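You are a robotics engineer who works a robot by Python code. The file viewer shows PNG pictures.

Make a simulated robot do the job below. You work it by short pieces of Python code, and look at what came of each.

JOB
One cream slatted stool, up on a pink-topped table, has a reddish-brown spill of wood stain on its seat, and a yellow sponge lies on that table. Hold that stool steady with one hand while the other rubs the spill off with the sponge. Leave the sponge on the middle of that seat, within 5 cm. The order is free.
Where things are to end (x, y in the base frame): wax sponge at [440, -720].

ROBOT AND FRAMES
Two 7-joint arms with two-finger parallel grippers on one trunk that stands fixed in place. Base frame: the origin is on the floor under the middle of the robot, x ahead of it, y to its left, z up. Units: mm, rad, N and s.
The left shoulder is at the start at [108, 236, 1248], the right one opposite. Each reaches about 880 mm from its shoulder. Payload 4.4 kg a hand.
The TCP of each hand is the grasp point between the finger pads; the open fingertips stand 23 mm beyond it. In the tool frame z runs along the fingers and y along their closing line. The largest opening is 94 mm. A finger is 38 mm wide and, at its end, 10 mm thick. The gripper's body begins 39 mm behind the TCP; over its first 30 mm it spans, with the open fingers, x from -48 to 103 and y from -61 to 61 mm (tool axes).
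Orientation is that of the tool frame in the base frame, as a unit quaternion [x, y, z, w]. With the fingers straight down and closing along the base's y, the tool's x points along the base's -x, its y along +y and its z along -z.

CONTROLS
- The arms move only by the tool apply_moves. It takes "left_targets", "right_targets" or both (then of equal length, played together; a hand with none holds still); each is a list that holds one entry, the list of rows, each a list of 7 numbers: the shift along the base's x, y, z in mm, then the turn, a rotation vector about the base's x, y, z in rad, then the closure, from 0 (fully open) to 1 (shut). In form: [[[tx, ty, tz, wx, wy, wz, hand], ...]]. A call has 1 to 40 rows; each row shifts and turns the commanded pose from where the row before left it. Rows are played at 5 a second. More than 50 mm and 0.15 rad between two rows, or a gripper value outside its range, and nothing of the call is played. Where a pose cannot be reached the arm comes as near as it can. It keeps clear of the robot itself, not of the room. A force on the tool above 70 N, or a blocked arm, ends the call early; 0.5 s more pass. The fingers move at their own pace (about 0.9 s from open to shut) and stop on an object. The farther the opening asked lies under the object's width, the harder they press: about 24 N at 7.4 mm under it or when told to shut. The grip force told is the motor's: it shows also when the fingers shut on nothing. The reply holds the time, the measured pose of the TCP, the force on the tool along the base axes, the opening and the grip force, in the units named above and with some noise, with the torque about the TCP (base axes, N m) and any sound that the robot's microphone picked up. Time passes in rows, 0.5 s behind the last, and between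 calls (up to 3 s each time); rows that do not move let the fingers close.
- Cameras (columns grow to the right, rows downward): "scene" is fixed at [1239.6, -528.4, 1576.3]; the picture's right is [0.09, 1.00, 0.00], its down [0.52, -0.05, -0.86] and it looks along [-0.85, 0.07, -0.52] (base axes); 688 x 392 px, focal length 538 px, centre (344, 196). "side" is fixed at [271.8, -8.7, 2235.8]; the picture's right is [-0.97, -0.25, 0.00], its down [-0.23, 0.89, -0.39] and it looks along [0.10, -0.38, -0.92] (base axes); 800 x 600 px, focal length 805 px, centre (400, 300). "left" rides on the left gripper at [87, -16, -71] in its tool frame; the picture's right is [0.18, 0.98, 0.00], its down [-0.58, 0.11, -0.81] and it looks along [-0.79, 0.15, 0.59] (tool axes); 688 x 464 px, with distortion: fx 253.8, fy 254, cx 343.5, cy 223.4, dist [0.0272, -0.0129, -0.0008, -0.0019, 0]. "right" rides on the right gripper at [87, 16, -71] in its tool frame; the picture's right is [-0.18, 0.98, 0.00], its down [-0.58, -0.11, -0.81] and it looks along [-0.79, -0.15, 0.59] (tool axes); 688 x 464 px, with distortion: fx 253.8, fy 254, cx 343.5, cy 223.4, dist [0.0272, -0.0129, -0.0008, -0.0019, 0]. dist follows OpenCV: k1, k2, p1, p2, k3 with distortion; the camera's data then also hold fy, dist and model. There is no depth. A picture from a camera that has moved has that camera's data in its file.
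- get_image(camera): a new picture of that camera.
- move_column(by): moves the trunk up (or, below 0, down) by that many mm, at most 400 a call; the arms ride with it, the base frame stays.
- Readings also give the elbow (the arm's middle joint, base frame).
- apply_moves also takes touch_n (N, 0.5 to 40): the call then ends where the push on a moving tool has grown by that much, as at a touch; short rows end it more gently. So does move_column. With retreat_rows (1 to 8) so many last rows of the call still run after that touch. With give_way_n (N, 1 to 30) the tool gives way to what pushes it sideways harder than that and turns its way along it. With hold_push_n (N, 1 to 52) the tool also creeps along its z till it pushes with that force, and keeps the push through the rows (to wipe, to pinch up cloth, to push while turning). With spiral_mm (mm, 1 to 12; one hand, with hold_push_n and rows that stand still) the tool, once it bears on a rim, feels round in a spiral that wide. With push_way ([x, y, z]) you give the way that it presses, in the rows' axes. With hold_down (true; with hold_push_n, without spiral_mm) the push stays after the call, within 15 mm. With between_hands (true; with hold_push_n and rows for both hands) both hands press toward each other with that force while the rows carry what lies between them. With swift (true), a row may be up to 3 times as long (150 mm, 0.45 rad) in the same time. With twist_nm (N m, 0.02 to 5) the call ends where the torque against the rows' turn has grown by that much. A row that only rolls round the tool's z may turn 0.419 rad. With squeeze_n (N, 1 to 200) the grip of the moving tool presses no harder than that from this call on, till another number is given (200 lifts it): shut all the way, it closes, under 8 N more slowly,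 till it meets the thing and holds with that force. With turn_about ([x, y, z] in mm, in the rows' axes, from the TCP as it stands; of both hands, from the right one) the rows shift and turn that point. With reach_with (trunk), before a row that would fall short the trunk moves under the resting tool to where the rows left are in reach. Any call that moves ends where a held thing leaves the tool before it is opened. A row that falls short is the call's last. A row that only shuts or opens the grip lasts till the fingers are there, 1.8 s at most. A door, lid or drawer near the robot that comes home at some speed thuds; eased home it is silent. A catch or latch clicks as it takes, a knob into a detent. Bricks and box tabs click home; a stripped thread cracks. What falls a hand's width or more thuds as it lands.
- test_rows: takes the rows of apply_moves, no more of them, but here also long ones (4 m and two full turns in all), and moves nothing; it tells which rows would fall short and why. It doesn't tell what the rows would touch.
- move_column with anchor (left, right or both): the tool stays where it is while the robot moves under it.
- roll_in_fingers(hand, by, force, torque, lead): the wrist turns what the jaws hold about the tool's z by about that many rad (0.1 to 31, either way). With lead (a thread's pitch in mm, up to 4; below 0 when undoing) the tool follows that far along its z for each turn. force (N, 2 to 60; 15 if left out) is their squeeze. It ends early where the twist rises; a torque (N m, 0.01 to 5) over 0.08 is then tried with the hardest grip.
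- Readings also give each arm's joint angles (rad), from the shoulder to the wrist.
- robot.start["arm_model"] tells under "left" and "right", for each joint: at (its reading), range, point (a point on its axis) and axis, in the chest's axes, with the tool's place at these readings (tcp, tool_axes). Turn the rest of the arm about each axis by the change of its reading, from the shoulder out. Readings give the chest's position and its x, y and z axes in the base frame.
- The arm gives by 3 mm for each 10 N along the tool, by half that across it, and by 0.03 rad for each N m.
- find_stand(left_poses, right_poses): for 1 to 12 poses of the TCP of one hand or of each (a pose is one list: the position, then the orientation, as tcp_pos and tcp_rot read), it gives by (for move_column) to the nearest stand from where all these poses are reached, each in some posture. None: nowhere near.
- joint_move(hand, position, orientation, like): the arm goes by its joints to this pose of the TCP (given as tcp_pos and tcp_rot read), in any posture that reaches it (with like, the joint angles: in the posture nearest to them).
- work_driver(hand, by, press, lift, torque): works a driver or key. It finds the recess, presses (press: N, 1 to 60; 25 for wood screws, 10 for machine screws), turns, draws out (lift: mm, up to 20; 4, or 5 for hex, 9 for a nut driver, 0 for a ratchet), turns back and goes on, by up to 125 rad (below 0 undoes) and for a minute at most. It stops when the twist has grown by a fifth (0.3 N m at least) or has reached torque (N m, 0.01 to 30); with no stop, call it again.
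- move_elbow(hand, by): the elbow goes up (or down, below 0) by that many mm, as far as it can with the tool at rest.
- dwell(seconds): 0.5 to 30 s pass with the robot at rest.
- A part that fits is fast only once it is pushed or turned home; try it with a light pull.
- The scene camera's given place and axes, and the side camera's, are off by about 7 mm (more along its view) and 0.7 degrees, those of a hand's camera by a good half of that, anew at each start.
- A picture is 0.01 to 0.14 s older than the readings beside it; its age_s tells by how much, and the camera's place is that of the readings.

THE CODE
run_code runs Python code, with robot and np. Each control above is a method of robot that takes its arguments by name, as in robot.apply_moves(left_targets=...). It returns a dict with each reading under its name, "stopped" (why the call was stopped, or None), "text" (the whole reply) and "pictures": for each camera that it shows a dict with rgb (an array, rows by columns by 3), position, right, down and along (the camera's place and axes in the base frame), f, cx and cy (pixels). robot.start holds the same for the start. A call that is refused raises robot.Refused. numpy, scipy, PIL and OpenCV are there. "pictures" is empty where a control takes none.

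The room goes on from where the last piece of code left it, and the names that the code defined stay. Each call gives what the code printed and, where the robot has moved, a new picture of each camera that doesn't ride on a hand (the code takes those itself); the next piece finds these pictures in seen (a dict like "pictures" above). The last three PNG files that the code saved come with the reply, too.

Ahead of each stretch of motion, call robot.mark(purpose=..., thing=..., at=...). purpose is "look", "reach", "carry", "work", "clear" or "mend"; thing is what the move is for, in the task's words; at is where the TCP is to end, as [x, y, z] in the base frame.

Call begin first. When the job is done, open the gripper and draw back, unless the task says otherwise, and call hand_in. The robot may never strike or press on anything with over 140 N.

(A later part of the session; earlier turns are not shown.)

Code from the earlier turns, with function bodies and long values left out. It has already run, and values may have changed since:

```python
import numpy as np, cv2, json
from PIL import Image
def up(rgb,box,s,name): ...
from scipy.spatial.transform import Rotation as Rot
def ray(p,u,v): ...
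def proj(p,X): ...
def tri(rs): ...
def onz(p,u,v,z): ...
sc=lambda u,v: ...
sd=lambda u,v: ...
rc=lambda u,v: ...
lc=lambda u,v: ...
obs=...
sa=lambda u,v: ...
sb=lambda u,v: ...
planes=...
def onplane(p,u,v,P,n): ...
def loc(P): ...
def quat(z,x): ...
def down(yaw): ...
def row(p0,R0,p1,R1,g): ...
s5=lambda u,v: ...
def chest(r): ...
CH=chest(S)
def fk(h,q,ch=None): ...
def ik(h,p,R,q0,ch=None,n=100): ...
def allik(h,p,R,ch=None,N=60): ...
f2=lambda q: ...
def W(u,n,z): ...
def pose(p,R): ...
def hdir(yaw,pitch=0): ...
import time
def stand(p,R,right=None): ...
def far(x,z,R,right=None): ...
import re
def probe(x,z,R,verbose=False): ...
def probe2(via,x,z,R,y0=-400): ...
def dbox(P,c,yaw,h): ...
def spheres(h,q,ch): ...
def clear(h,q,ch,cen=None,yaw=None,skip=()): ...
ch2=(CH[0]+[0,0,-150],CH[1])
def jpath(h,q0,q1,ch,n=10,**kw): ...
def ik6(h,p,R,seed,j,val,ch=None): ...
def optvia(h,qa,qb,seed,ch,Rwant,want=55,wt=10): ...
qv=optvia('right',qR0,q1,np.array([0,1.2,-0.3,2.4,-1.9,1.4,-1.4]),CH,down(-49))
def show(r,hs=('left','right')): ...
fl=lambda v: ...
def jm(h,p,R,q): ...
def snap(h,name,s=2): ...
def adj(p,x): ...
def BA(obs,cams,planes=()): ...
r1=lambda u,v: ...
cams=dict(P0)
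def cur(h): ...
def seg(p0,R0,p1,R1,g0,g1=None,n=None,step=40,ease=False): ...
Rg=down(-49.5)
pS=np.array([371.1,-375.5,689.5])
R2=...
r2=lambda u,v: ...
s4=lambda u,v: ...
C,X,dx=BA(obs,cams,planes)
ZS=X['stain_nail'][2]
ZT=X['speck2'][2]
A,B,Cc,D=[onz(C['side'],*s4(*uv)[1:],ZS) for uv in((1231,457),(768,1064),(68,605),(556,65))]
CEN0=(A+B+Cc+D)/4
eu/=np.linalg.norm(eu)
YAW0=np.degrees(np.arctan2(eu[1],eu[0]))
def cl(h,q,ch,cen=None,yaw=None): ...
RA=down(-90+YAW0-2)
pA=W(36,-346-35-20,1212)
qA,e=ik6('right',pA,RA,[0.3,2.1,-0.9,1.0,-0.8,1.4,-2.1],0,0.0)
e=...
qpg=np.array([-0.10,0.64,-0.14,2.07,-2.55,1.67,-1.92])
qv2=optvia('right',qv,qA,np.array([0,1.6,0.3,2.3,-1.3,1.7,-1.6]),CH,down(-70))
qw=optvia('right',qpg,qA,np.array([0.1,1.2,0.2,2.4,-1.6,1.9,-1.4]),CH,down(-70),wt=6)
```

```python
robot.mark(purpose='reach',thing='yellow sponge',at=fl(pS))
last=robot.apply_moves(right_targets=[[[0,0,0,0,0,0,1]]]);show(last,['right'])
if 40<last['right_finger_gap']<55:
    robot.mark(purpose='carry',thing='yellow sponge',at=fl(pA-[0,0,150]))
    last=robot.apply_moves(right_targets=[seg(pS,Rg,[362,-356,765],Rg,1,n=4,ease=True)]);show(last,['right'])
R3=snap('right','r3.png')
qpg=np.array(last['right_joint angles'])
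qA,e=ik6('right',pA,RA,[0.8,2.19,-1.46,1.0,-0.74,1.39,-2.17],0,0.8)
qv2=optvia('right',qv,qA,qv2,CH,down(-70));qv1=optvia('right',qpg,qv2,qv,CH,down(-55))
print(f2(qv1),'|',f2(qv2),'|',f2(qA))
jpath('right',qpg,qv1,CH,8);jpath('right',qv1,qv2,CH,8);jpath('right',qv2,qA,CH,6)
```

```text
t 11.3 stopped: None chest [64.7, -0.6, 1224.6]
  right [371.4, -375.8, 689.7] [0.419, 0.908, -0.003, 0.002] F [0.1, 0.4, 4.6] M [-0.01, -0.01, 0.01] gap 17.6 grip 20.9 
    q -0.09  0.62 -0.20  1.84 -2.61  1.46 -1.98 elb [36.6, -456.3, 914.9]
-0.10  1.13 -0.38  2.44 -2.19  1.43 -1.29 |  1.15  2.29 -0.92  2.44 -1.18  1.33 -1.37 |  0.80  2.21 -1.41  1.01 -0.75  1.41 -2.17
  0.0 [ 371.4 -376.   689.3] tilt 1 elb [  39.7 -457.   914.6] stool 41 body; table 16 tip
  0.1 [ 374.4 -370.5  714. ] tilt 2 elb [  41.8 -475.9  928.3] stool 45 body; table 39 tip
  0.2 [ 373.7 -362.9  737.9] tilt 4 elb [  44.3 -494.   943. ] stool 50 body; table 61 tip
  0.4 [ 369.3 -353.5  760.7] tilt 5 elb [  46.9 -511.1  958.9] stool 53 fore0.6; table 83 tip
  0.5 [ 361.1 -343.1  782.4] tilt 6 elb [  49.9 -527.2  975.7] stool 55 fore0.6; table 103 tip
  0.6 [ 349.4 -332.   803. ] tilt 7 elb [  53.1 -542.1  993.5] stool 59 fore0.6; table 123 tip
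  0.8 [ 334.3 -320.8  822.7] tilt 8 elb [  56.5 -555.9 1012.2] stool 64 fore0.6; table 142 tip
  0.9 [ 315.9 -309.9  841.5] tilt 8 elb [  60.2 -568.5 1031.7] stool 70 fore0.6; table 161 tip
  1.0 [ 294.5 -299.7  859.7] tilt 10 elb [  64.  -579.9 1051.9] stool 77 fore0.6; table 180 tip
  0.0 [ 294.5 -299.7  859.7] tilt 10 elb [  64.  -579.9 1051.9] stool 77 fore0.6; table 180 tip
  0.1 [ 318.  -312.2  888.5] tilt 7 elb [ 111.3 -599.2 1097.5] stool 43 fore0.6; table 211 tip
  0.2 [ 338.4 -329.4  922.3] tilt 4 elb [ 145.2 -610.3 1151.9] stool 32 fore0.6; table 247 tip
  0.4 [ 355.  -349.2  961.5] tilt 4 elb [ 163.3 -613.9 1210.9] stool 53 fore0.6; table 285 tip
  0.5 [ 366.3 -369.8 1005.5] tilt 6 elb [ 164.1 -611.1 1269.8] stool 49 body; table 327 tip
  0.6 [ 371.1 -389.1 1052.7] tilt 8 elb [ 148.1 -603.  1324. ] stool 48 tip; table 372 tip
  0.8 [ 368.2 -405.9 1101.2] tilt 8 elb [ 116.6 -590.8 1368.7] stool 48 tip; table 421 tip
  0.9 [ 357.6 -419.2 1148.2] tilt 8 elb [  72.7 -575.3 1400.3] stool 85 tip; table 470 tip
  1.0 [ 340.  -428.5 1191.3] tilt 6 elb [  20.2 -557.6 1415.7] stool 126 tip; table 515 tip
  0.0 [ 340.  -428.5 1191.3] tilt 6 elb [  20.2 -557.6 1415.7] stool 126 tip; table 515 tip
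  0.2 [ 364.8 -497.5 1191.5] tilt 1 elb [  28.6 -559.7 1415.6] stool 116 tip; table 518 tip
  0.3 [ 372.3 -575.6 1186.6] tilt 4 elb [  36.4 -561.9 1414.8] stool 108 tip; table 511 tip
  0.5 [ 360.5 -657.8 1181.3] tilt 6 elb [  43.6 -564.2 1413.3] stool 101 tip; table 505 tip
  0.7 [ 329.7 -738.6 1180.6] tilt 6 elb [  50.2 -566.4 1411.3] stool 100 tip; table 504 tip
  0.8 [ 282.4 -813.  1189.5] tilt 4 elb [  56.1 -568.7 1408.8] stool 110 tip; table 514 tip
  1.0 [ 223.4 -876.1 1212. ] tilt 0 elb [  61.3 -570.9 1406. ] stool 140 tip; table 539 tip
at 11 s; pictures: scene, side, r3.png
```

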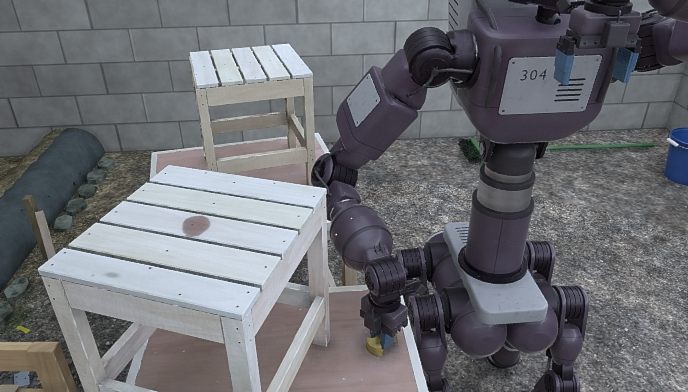

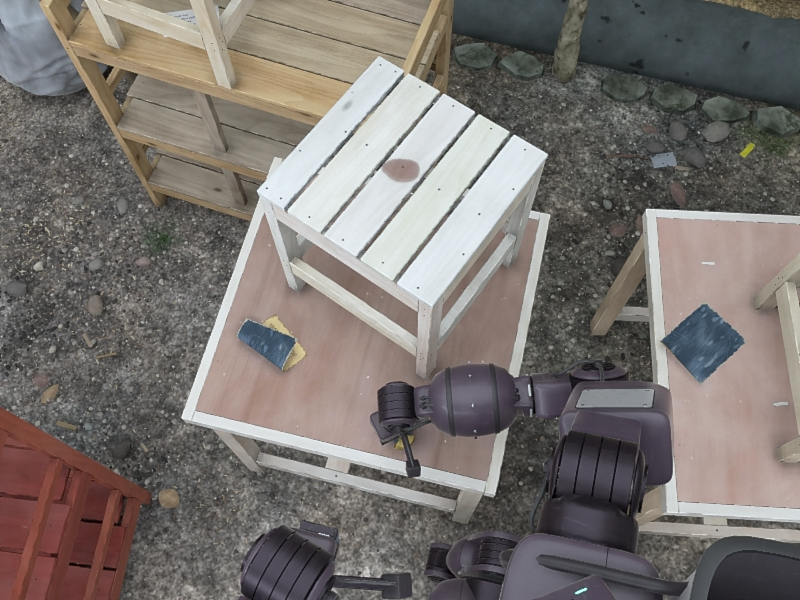

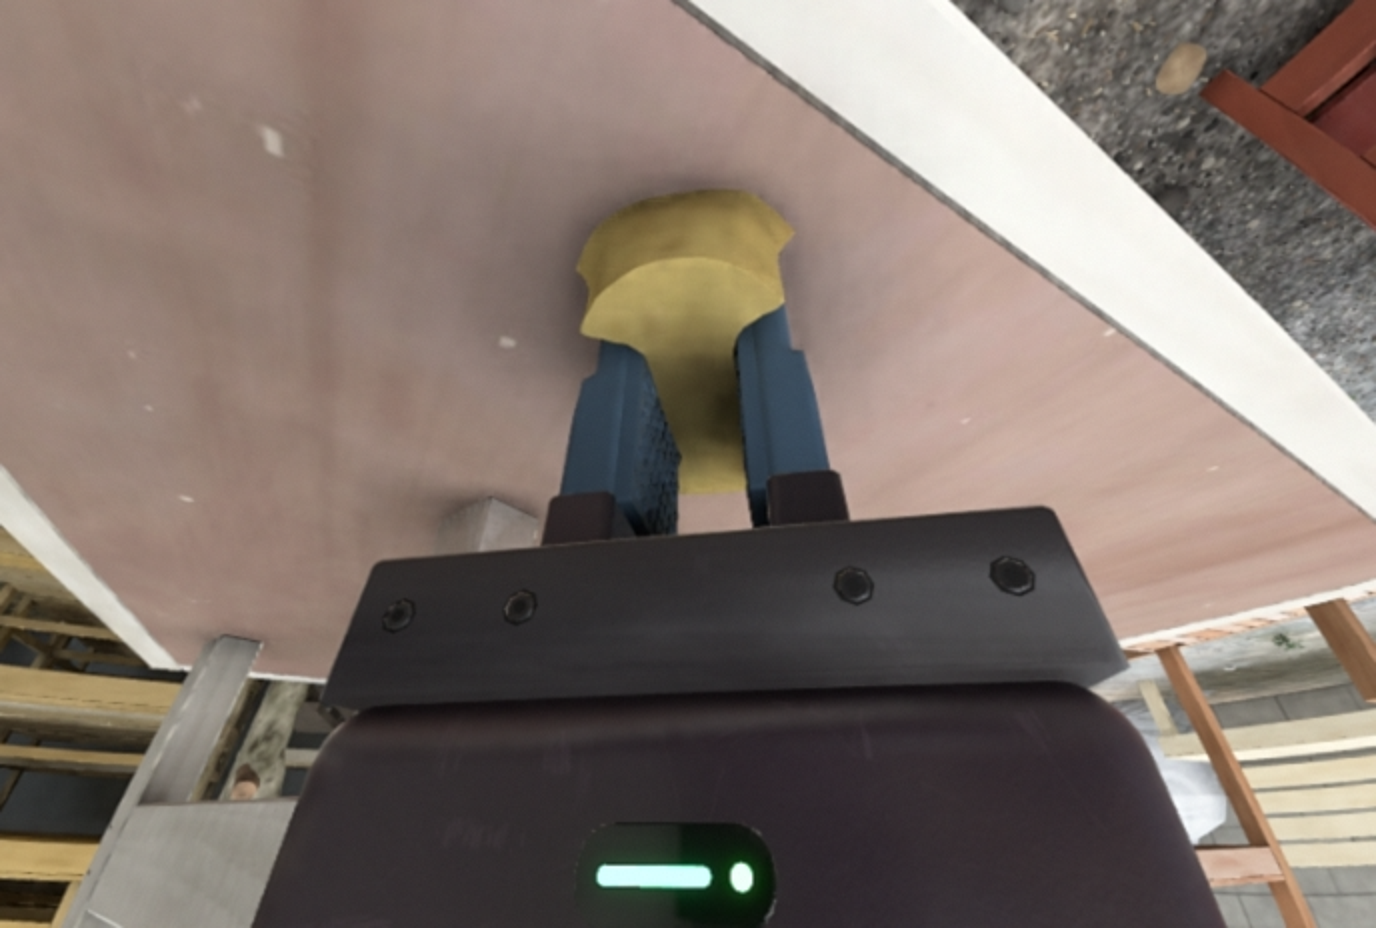

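```python
robot.mark(purpose='carry',thing='yellow sponge',at=fl(pA-[0,0,150]))
last=robot.apply_moves(right_targets=[seg(pS,Rg,[360,-354,765],Rg,1,n=4,ease=True)]);show(last,['right'])
R3=snap('right','r3.png')
sc3=robot.get_image(camera='scene')['pictures']['scene'];up(sc3['rgb'],(345,260,435,360),9,'a.png')
qpg=np.array(last['right_joint angles'])
qv1=optvia('right',qpg,qv2,qv,CH,down(-55),want=60,wt=6)
print(f2(qv1),'|',f2(qv2),'|',f2(qA))
jpath('right',qpg,qv1,CH,8);jpath('right',qv1,qv2,CH,12)
```

```text
t 12.5 stopped: None chest [65.1, -0.8, 1224.1]
  right [358.8, -353.7, 763.5] [0.419, 0.908, -0.003, 0.002] F [-0.2, -0.2, -0.2] M [0.01, -0.02, 0.0] gap 17.4 grip 20.5 
    q -0.11  0.67 -0.18  2.08 -2.56  1.64 -1.87 elb [36.0, -474.9, 927.1]
-0.30  1.17 -0.14  2.44 -1.98  1.32 -1.46 |  1.15  2.29 -0.92  2.44 -1.18  1.33 -1.37 |  0.80  2.21 -1.41  1.01 -0.75  1.41 -2.17
  0.0 [ 359.5 -354.7  763.8] tilt 1 elb [  34.  -474.5  928.4] stool 59 body; table 90 tip
  0.1 [ 353.4 -357.3  778. ] tilt 2 elb [  28.6 -492.5  944.4] stool 55 body; table 103 tip
  0.2 [ 346.2 -357.7  792.5] tilt 4 elb [  23.9 -509.5  961.5] stool 53 body; table 115 tip
  0.4 [ 338.  -356.2  807.2] tilt 6 elb [  20.1 -525.4  979.7] stool 55 body; table 128 tip
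  0.5 [ 328.7 -352.7  822. ] tilt 8 elb [  17.3 -540.3  998.8] stool 58 fore1.0; table 141 tip
  0.6 [ 318.1 -347.6  836.8] tilt 10 elb [  15.4 -553.9 1018.7] stool 59 fore1.0; table 154 tip
  0.8 [ 306.3 -341.1  851.5] tilt 13 elb [  14.6 -566.4 1039.2] stool 61 fore1.0; table 168 tip
  0.9 [ 293.1 -333.3  866.1] tilt 15 elb [  14.9 -577.6 1060.4] stool 66 fore1.0; table 182 tip
  1.0 [ 278.7 -324.5  880.6] tilt 17 elb [  16.3 -587.6 1081.9] stool 72 fore1.0; table 196 tip
  0.0 [ 278.7 -324.5  880.6] tilt 17 elb [  16.3 -587.6 1081.9] stool 72 fore1.0; table 196 tip
  0.1 [ 296.9 -322.4  897.6] tilt 16 elb [  56.  -600.8 1103.3] stool 62 fore0.8; table 214 tip
  0.2 [ 313.1 -324.3  916.4] tilt 14 elb [  90.4 -609.9 1130.8] stool 47 fore0.6; table 234 tip
  0.2 [ 327.4 -329.7  937.1] tilt 12 elb [ 118.4 -615.2 1163.1] stool 43 fore0.6; table 258 tip
  0.3 [ 340.1 -337.9  960. ] tilt 9 elb [ 138.8 -617.1 1198.9] stool 52 fore0.6; table 283 tip
  0.4 [ 350.9 -348.3  985.3] tilt 7 elb [ 151.  -615.8 1236.6] stool 62 body; table 309 tip
  0.5 [ 359.4 -360.2 1012.7] tilt 5 elb [ 154.6 -612.  1274.5] stool 54 body; table 335 tip
  0.6 [ 365.1 -372.8 1042. ] tilt 5 elb [ 149.6 -606.  1310.9] stool 54 body; table 364 tip
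  0.7 [ 367.5 -385.6 1072.7] tilt 5 elb [ 136.3 -598.3 1344. ] stool 53 tip; table 394 tip
  0.8 [ 366.3 -397.9 1103.9] tilt 6 elb [ 115.6 -589.2 1372.3] stool 55 tip; table 425 tip
  0.8 [ 361.2 -409.4 1134.7] tilt 6 elb [  88.4 -579.3 1394.5] stool 74 tip; table 456 tip
  0.9 [ 352.4 -419.7 1164.2] tilt 6 elb [  56.1 -568.6 1409.2] stool 100 tip; table 488 tip
  1.0 [ 340.  -428.5 1191.3] tilt 6 elb [  20.2 -557.6 1415.7] stool 126 tip; table 515 tip
at 13 s; pictures: scene, side, r3.png, a.png
```

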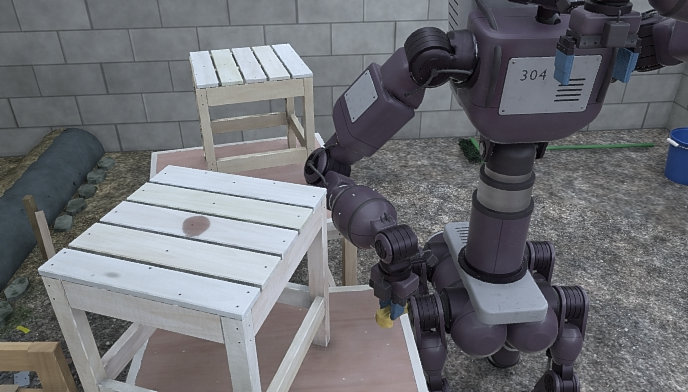

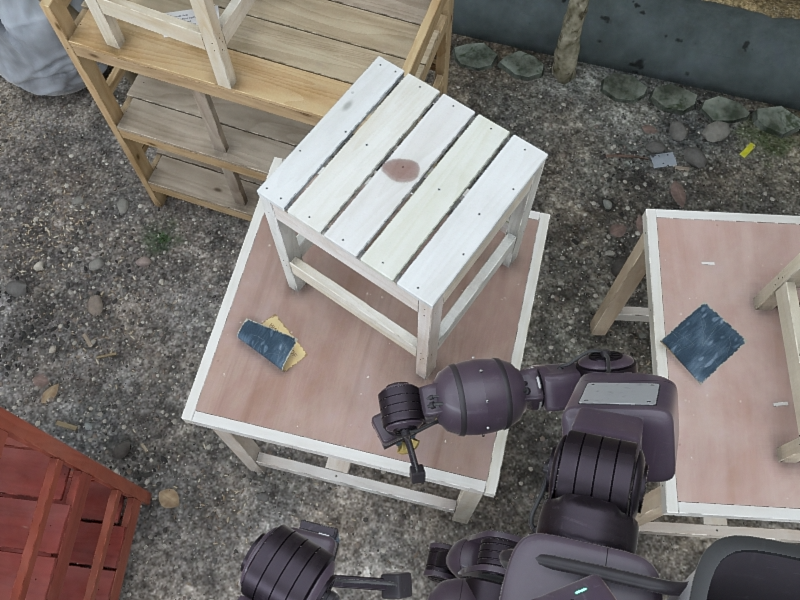

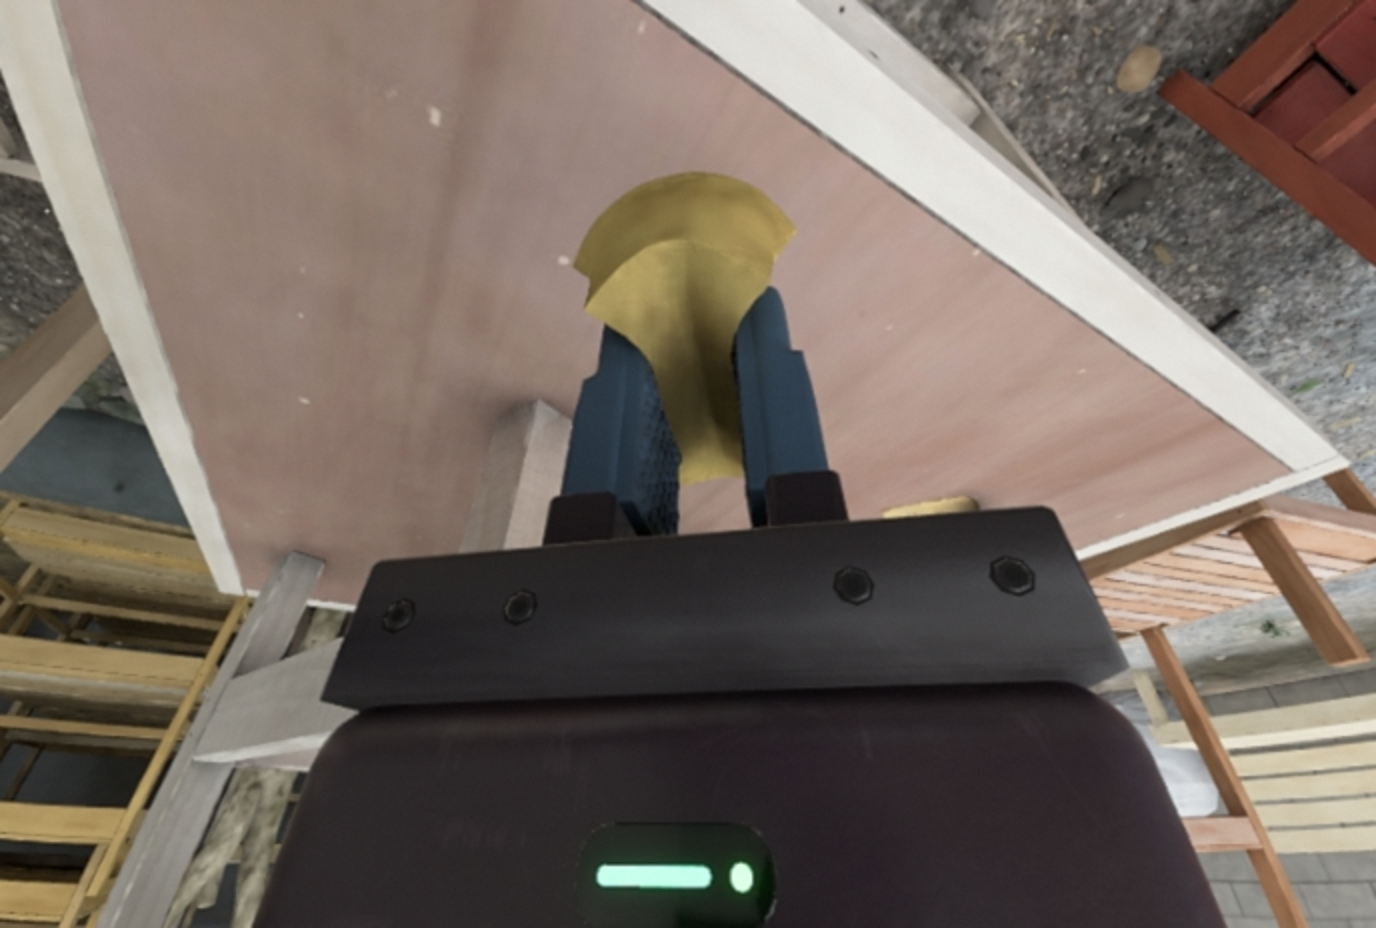

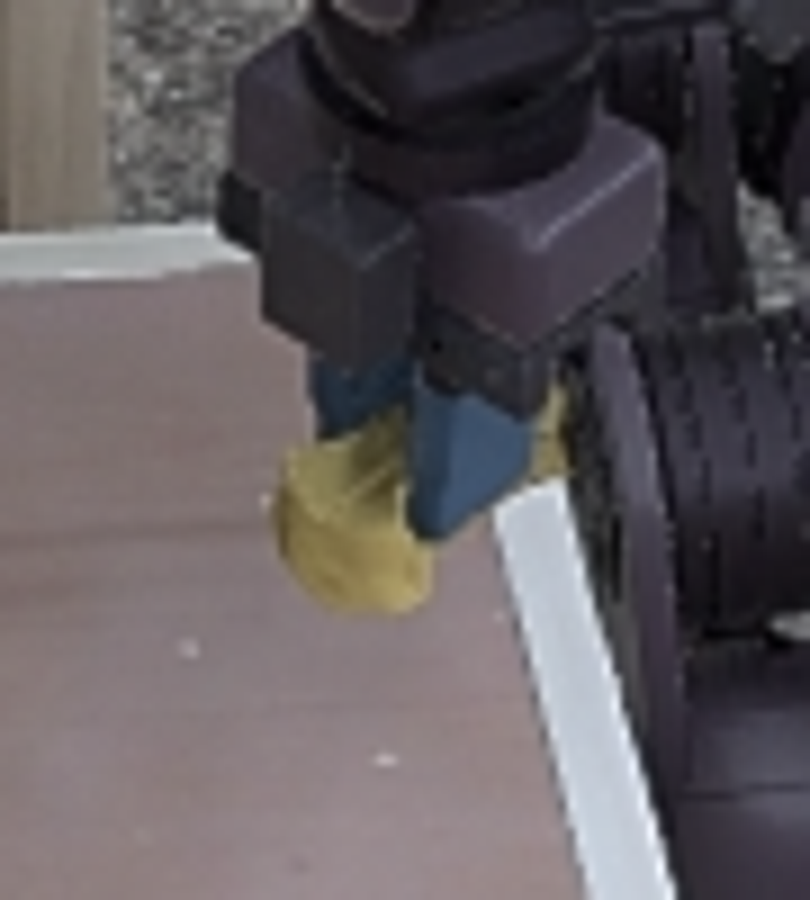

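```python
RA=down(-180+YAW0-1);pA=W(45,-391,1202);print(pA)
qA,e=ik6('right',pA,RA,[0.8,2.19,-1.46,1.0,-0.74,1.39,-0.6],0,0.8);print(f2(qA),e)
qv2b=qv2.copy();qv2b[6]+=0.8
def mincl(h,qa,qb,ch): return min(cl(h,qa+(qb-qa)*s,ch).min() for s in np.linspace(0,1,16))
cs=[mincl('right',a,b,CH) for a,b in((qpg,qv1),(qv1,qv2b),(qv2b,qA))];print(cs)
if min(cs)>35:
  for q in(qv1,qv2b,qA):
    c=mincl('right',np.array(last['right_joint angles']),q,chest(last));print('clear',c)
    if c<30 or last['stopped']: break
    t,Rt,_,_=fk('right',q);last=jm('right',t,Rot.from_matrix(Rt),q);show(last,['right'])
R4=snap('right','r4.png')
```

```text
[ 235.5 -870.2 1202. ]
 0.80  2.20 -1.40  1.05 -0.77  1.39 -0.58 4.9876102514470015e-14
[np.float64(54.57972618499122), np.float64(41.93736126462582), np.float64(90.64883371655151)]
clear 54.5372509682799
t 14.5 stopped: None chest [64.7, -0.1, 1223.8]
  right [278.6, -324.8, 881.4] [0.462, 0.874, 0.122, -0.087] F [1.3, 0.4, -0.6] M [-0.02, 0.0, 0.01] gap 17.2 grip 19.5 
    q -0.29  1.19 -0.15  2.44 -1.98  1.30 -1.45 elb [20.7, -586.3, 1087.3]
clear 42.737843567781326
t 19.4 stopped: None chest [64.2, -0.1, 1223.7]
  right [339.4, -427.7, 1191.5] [0.847, 0.529, 0.003, 0.056] F [-0.3, -0.1, 0.5] M [0.01, -0.01, 0.0] gap 17.2 grip 19.3 
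    q  1.11  2.30 -0.90  2.44 -1.18  1.32 -0.58 elb [19.2, -554.1, 1423.5]
clear 91.49757881428127
t 22.7 stopped: None chest [64.5, 1.3, 1223.9]
  right [235.6, -870.6, 1203.1] [0.98, -0.201, 0.0, 0.0] F [0.5, 0.2, -0.1] M [0.0, 0.0, 0.01] gap 17.2 grip 19.9 
    q  0.81  2.20 -1.41  1.04 -0.77  1.39 -0.58 elb [59.4, -570.2, 1404.2]
at 23 s; pictures: scene, side, r4.png
```

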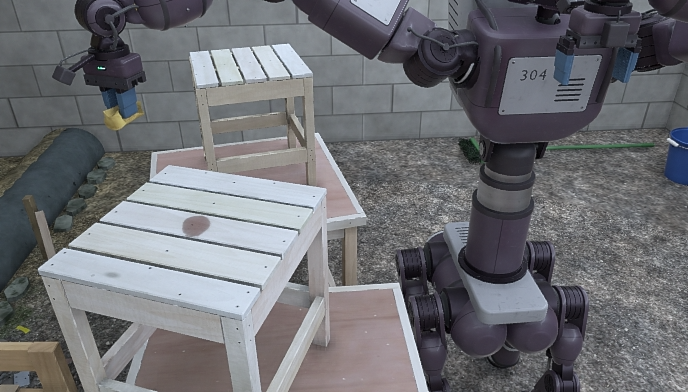

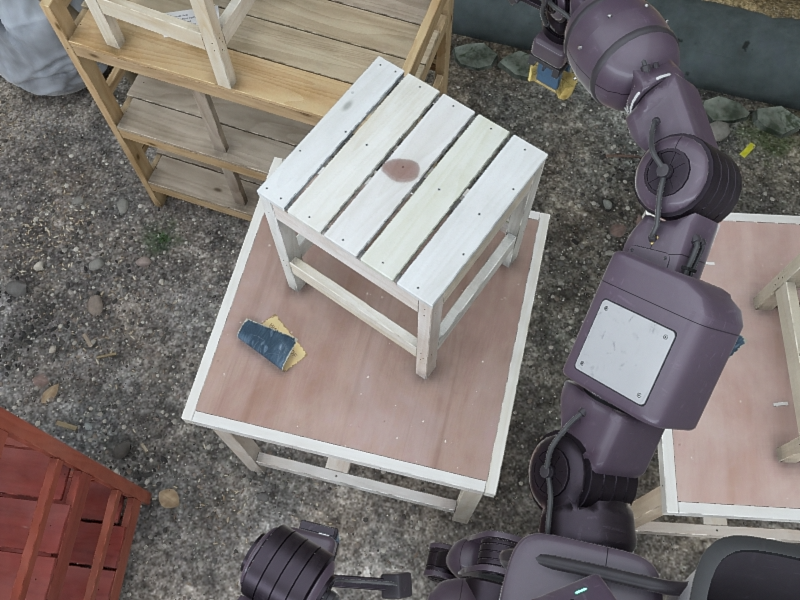

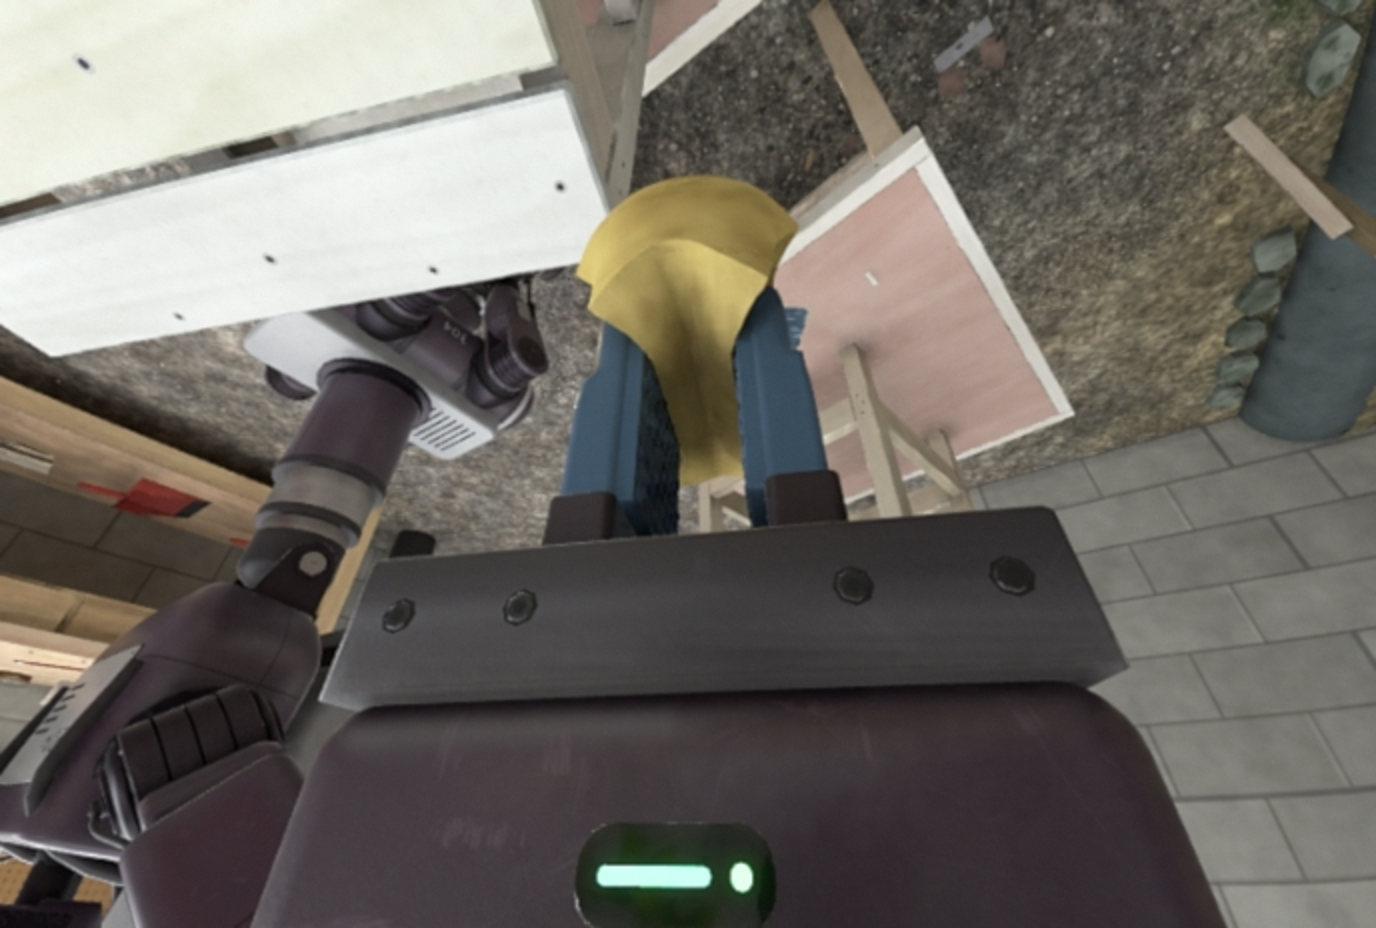

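```python
r4=lambda u,v:('right_4',u/2-.5,v/2-.5)
cams['right_4']=R4
for k,uv in dict(c4=(84,64),c5=(269,259),c6=(179,316)).items(): obs[k].append(r4(*uv))
obs['m6']=[s4(1140,438),r4(560,187)];obs['c7']=[s4(1093,596),r4(433,270),sc(558,98)]
planes[0]+=['m6','c7']
C,X,dx=BA(obs,cams,planes)
for k in ['A','B','C','D','stain_nail','m6','c4','c5','speck2']: print(k,X[k],[float(np.round(np.linalg.norm(proj(C[c],X[k])[0]-[u,v]),1)) for c,u,v in obs[k]])
ZS=X['stain_nail'][2]
edge=[loc(onz(C['right_4'],*r4(*uv)[1:],ZS)) for uv in((567,88),(606,205),(535,0))];print(ZS,edge,loc(cur('right')[0]))
if min(e[1] for e in edge)>-353 and abs(ZS-1057)<4:
    robot.mark(purpose='reach',thing='stool (far edge of its seat)',at=fl(pA-[0,0,150]))
    last=robot.move_column(by=-150);show(last);print(last['chest axes'],last['trunk travel left (down, up)'])
    R5=snap('right','r5.png')
```

```text
A [ 210.8 -811.5 1055.6] [0.2, 0.2]
B [ 340.8 -491.1 1053.8] [0.2, 0.2, 0.4]
C [ 673.4 -625.9 1052.8] [0.1, 0.4, 0.4]
D [ 542.6 -946.4 1056.2] [0.0, 0.0]
stain_nail [ 445.7 -727.7 1057.6] [0.3, 0.3, 0.2]
m6 [ 250.1 -810.7 1057.2] [0.2, 0.1]
c4 [ 376.7 -699.5 1057.1] [0.1, 0.1, 0.1, 0.0]
c5 [ 301.9 -668.8 1057.4] [0.2, 0.0, 0.2, 0.1]
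speck2 [ 276.6 -379.4  656.7] [0.1, 0.4, 0.3, 0.2]
1057.5868205866198 [array([  69.4, -347.7, 1057.6]), array([  25. , -347.2, 1057.6]), array([  94.8, -347.2, 1057.6])] [  45.3 -391.3 1203.1]
t 24.5 stopped: None chest [134.0, -0.0, 1129.5]
  left [402.5, -38.4, 1176.0] [0.0, 1.0, 0.001, -0.03] F [-1.0, 0.4, 0.1] M [-0.03, -0.06, -0.02] gap 94.0 grip 0.1 
    q  2.18  0.66 -0.94  2.12 -1.06  1.76 -1.09 elb [539.6, 271.2, 1251.9]
  right [231.6, -870.4, 1107.5] [0.979, -0.202, 0.003, 0.001] F [0.2, -1.1, 0.4] M [0.01, -0.08, -0.01] gap 17.2 grip 19.7 
    q  0.98  2.37 -1.67  1.10 -0.47  1.28 -0.82 elb [133.4, -542.8, 1339.6]
[[0.9139, -0.0002, -0.4059], [0.0001, 1.0, -0.0001], [0.4059, 0.0001, 0.9139]] [-136.0, 253.0]
at 25 s; pictures: scene, side, r5.png
```

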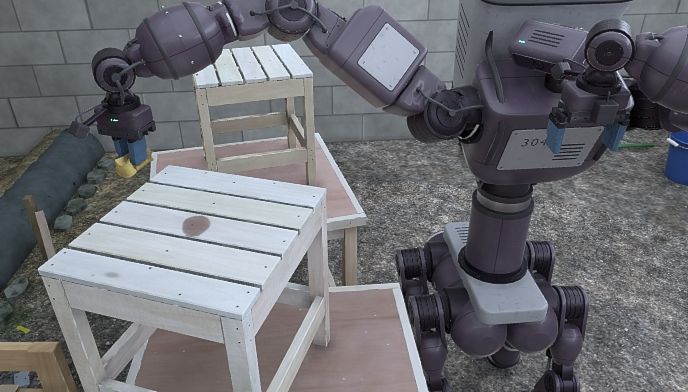

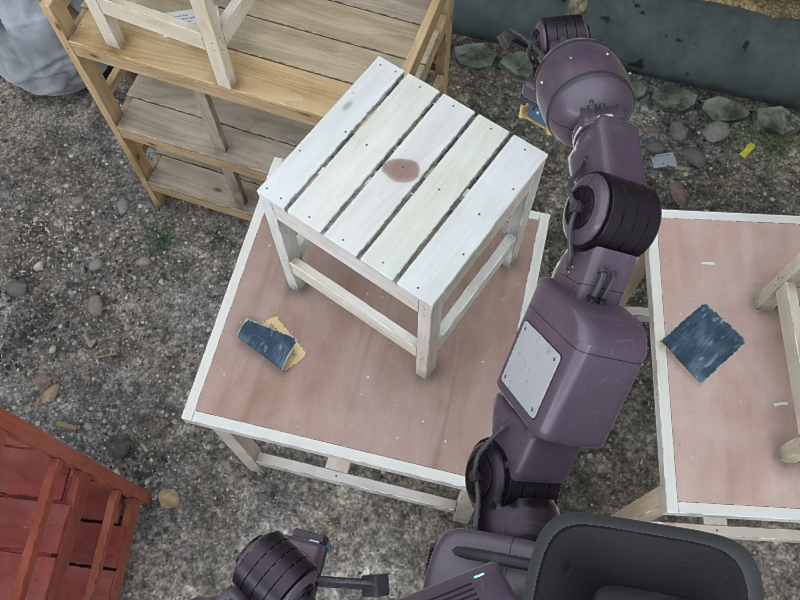

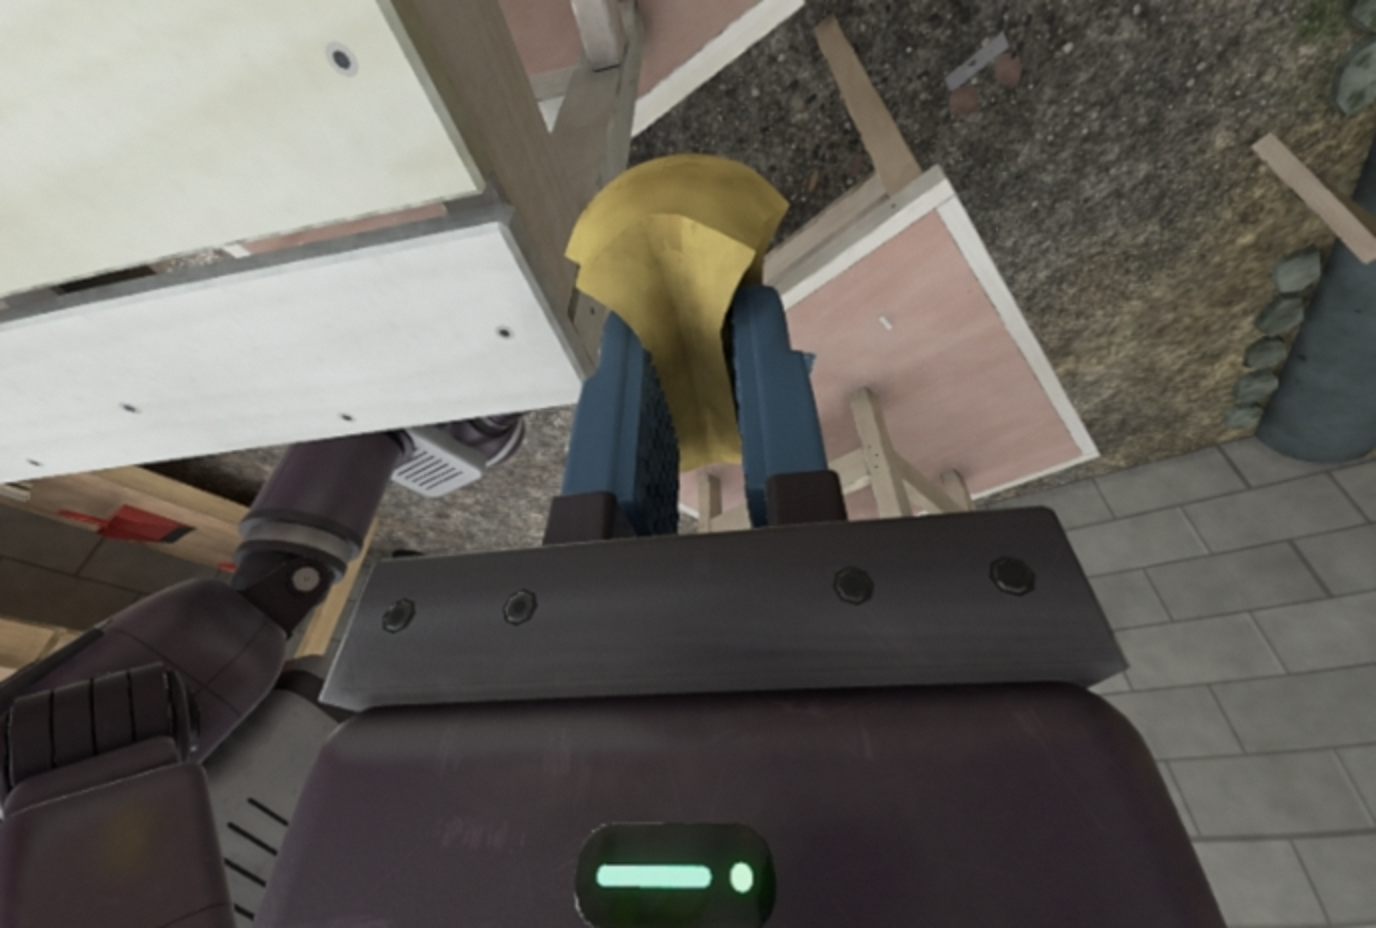

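```python
print(last['text'])
R6=robot.get_image(camera='right')['pictures']['right']
sc6=robot.get_image(camera='scene')['pictures']['scene']
def crop(rgb,box,s):
    x0,y0,x1,y1=box;return np.array(Image.fromarray(rgb[y0:y1,x0:x1]).resize(((x1-x0)*s,(y1-y0)*s),Image.BICUBIC))
Image.fromarray(np.hstack([crop(p['rgb'],(270,60,430,280),3) for p in(R4,R5,R6)])).save('a.png')
up(sc6['rgb'],(100,120,170,190),12,'b.png')
```

```text
clock: 24.5
left_tcp_pos: [402.5, -38.4, 1176.0]
left_tcp_rot: [0.0, 1.0, 0.001, -0.03]
left_wrist_force: [-1.0, 0.4, 0.1]
left_moment: [-0.03, -0.06, -0.02]
left_finger_gap: 94.0
left_grip_force: 0.1
left_joint angles: [2.183, 0.658, -0.939, 2.122, -1.063, 1.758, -1.087]
left_elbow: [539.6, 271.2, 1251.9]
left hand out of reach, approached as far as the arm can: row 1 (row 1: the arm would meet the robot's body; short by 52.0 mm and 0.0 rad)
right_tcp_pos: [231.6, -870.4, 1107.5]
right_tcp_rot: [0.979, -0.202, 0.003, 0.001]
right_wrist_force: [0.2, -1.1, 0.4]
right_moment: [0.01, -0.08, -0.01]
right_finger_gap: 17.2
right_grip_force: 19.7
right_joint angles: [0.976, 2.372, -1.669, 1.1, -0.466, 1.279, -0.817]
right_elbow: [133.4, -542.8, 1339.6]
trunk travel left (down, up): [-136.0, 253.0]
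chest position: [134.0, -0.0, 1129.5]
chest axes: [[0.9139, -0.0002, -0.4059], [0.0001, 1.0, -0.0001], [0.4059, 0.0001, 0.9139]]
the left hand was carried 16.0 mm aside
at 25 s; pictures: a.png, b.png
```

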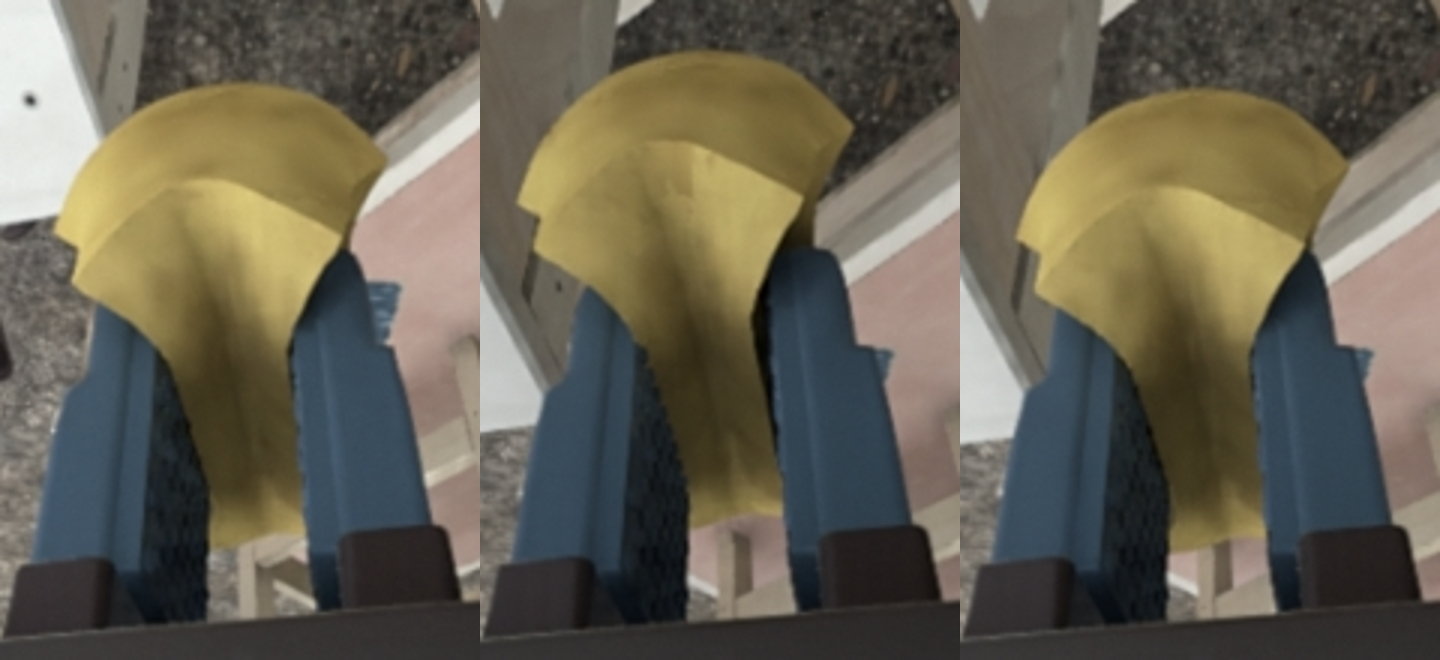

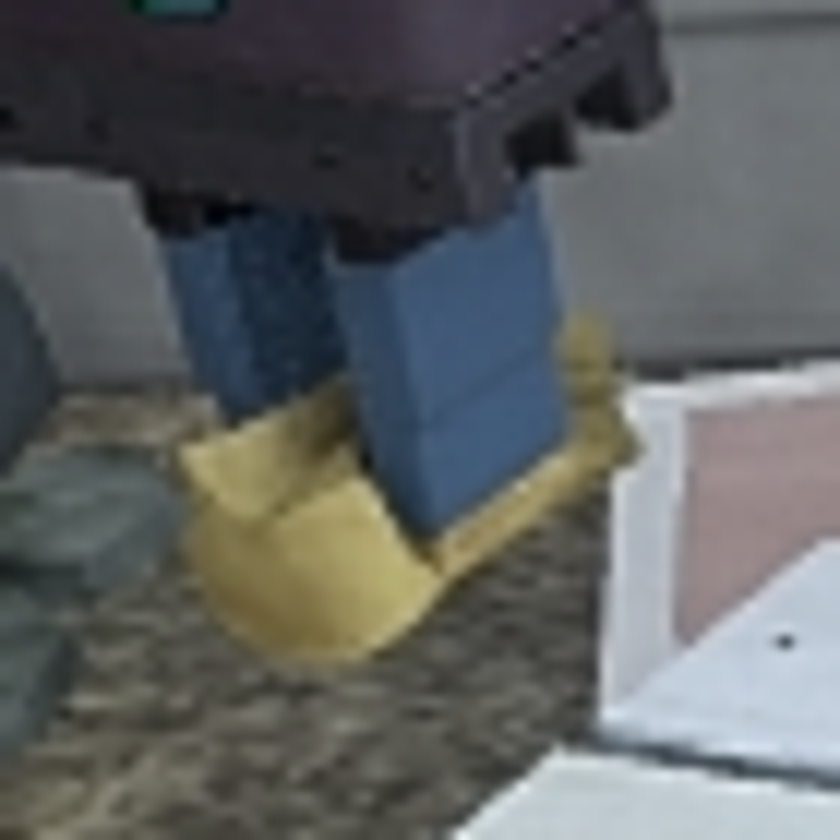

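```python
pL,RL=cur('left')
def probe(x,z,R,verbose=False,via=None):
    rows=[];p,Rr=pL,RL
    for v in (via or [[x+70,-290,z+40]])+[[x,-400,z]]:
        rows.append(row(np.array(p,float),Rr,v,R,0));p,Rr=v,R
    n=len(rows);rows+=[[0,-2.5,0,0,0,0,0]]*34
    t=robot.test_rows(left_targets=[rows])['text']
    if verbose: print(t)
    m=re.search(r'rows? (\d+)',t)
    if not m: return -485
    k=int(m.group(1))
    return -400-2.5*(k-n-1) if k>n else 'r%d'%k
t0=time.time()
for z in(880,920,960):
  for x in(375,400):
    print(z,x,[(yaw,pit,probe(x,z,quat(hdir(yaw,pit),[0,0,1]))) for yaw in(-100,-110) for pit in(0,10,20)],round(time.time()-t0))
```

```text
880 375 [(-100, 0, -405.0), (-100, 10, -450.0), (-100, 20, -445.0), (-110, 0, -442.5), (-110, 10, -445.0), (-110, 20, -440.0)] 6
880 400 [(-100, 0, -450.0), (-100, 10, -452.5), (-100, 20, -447.5), (-110, 0, -442.5), (-110, 10, -445.0), (-110, 20, -442.5)] 12
920 375 [(-100, 0, -452.5), (-100, 10, -452.5), (-100, 20, -445.0), (-110, 0, -450.0), (-110, 10, -447.5), (-110, 20, -442.5)] 18
920 400 [(-100, 0, -450.0), (-100, 10, -455.0), (-100, 20, -450.0), (-110, 0, -450.0), (-110, 10, -450.0), (-110, 20, -442.5)] 23
960 375 [(-100, 0, -455.0), (-100, 10, -452.5), (-100, 20, -442.5), (-110, 0, -450.0), (-110, 10, -450.0), (-110, 20, -440.0)] 30
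960 400 [(-100, 0, -457.5), (-100, 10, -455.0), (-100, 20, -447.5), (-110, 0, -452.5), (-110, 10, -450.0), (-110, 20, -442.5)] 35
at 25 s; pictures: scene, side
```

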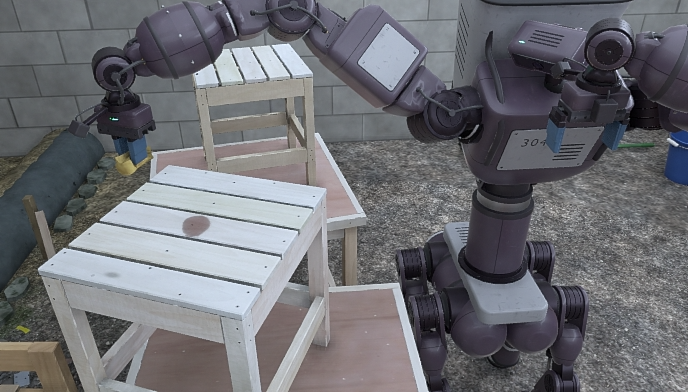

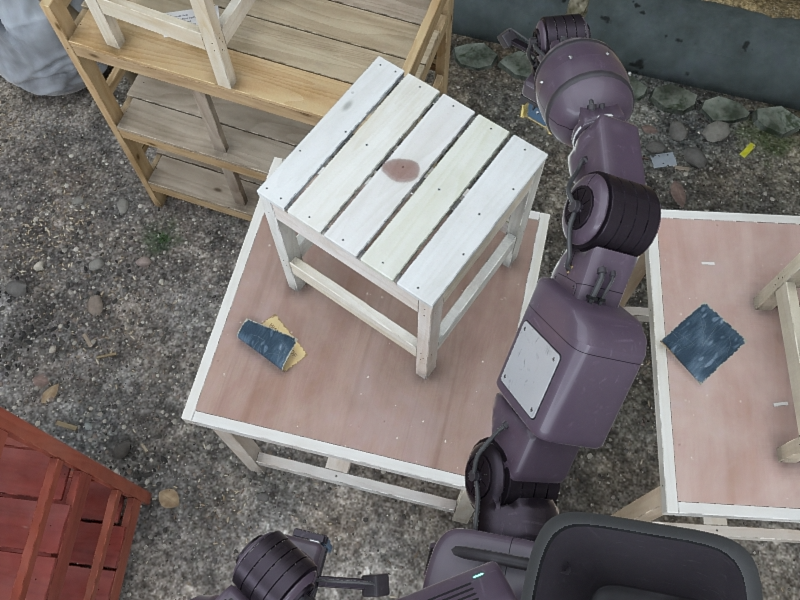

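```python
PIV=W(345,-19,0)
def swing(P,th): 
    return PIV+Rot.from_euler('z',-th,degrees=True).apply(P-PIV)
p,R=cur('right')
R0_=down(-180+YAW0);p1=W(45,-384,1052);pc=W(45,-374,1052)
rowsA=seg(p,R,p1,R0_,1,n=4,ease=True)
rowsB=seg(p1,R0_,pc,R0_,1,n=2)
ths=np.linspace(0,10,17)
for a,b in zip(ths[:-1],ths[1:]):
    rowsB.append(row(swing(pc,a),down(-180+YAW0-a),swing(pc,b),down(-180+YAW0-b),1))
t=robot.test_rows(right_targets=[rowsA+rowsB])['text'];print(t,swing(pc,10))
if 'would fall short' not in t:
    robot.mark(purpose='reach',thing='stool (far edge of its seat)',at=fl(p1))
    last=robot.apply_moves(right_targets=[rowsA]);show(last,['right'])
    if not last['stopped'] and np.linalg.norm(last['right_wrist_force'])<4:
        robot.mark(purpose='work',thing='stool (draw it within reach of the holding hand)',at=fl(swing(pc,10)))
        last=robot.apply_moves(right_targets=[rowsB],touch_n=25);show(last,['right']);print(last['text'][-300:])
R7=snap('right','r7.png')
```

```text
every row is in reach [ 210.6 -779.7 1052. ]
t 26.1 stopped: None chest [136.4, 0.9, 1127.3]
  right [241.4, -863.5, 1048.9] [0.982, -0.188, -0.001, 0.001] F [0.6, -0.1, 0.3] M [0.02, 0.01, 0.0] gap 17.2 grip 20.2 
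    q  0.99  2.33 -1.73  1.20 -0.46  1.15 -0.82 elb [140.2, -553.0, 1327.3]
t 30.2 stopped: None chest [135.9, -1.1, 1127.3]
  right [214.2, -781.0, 1048.5] [0.962, -0.275, -0.003, -0.001] F [-1.1, -5.8, 1.1] M [0.05, -0.02, 0.12] gap 16.7 grip 18.1 
    q  0.89  2.56 -1.70  1.60 -0.45  0.96 -0.61 elb [108.3, -501.5, 1385.1]
 1.6, -0.45, 0.963, -0.606]
right_elbow: [108.3, -501.5, 1385.1]
right joints allow a turn about the tool's z of: [4.538, -2.443]
trunk travel left (down, up): [-136.0, 253.0]
chest position: [135.9, -1.1, 1127.3]
chest axes: [[0.9118, 0.0003, -0.4105], [0.0, 1.0, 0.0006], [0.4105, -0.0005, 0.9118]]
at 30 s; pictures: scene, side, r7.png
```

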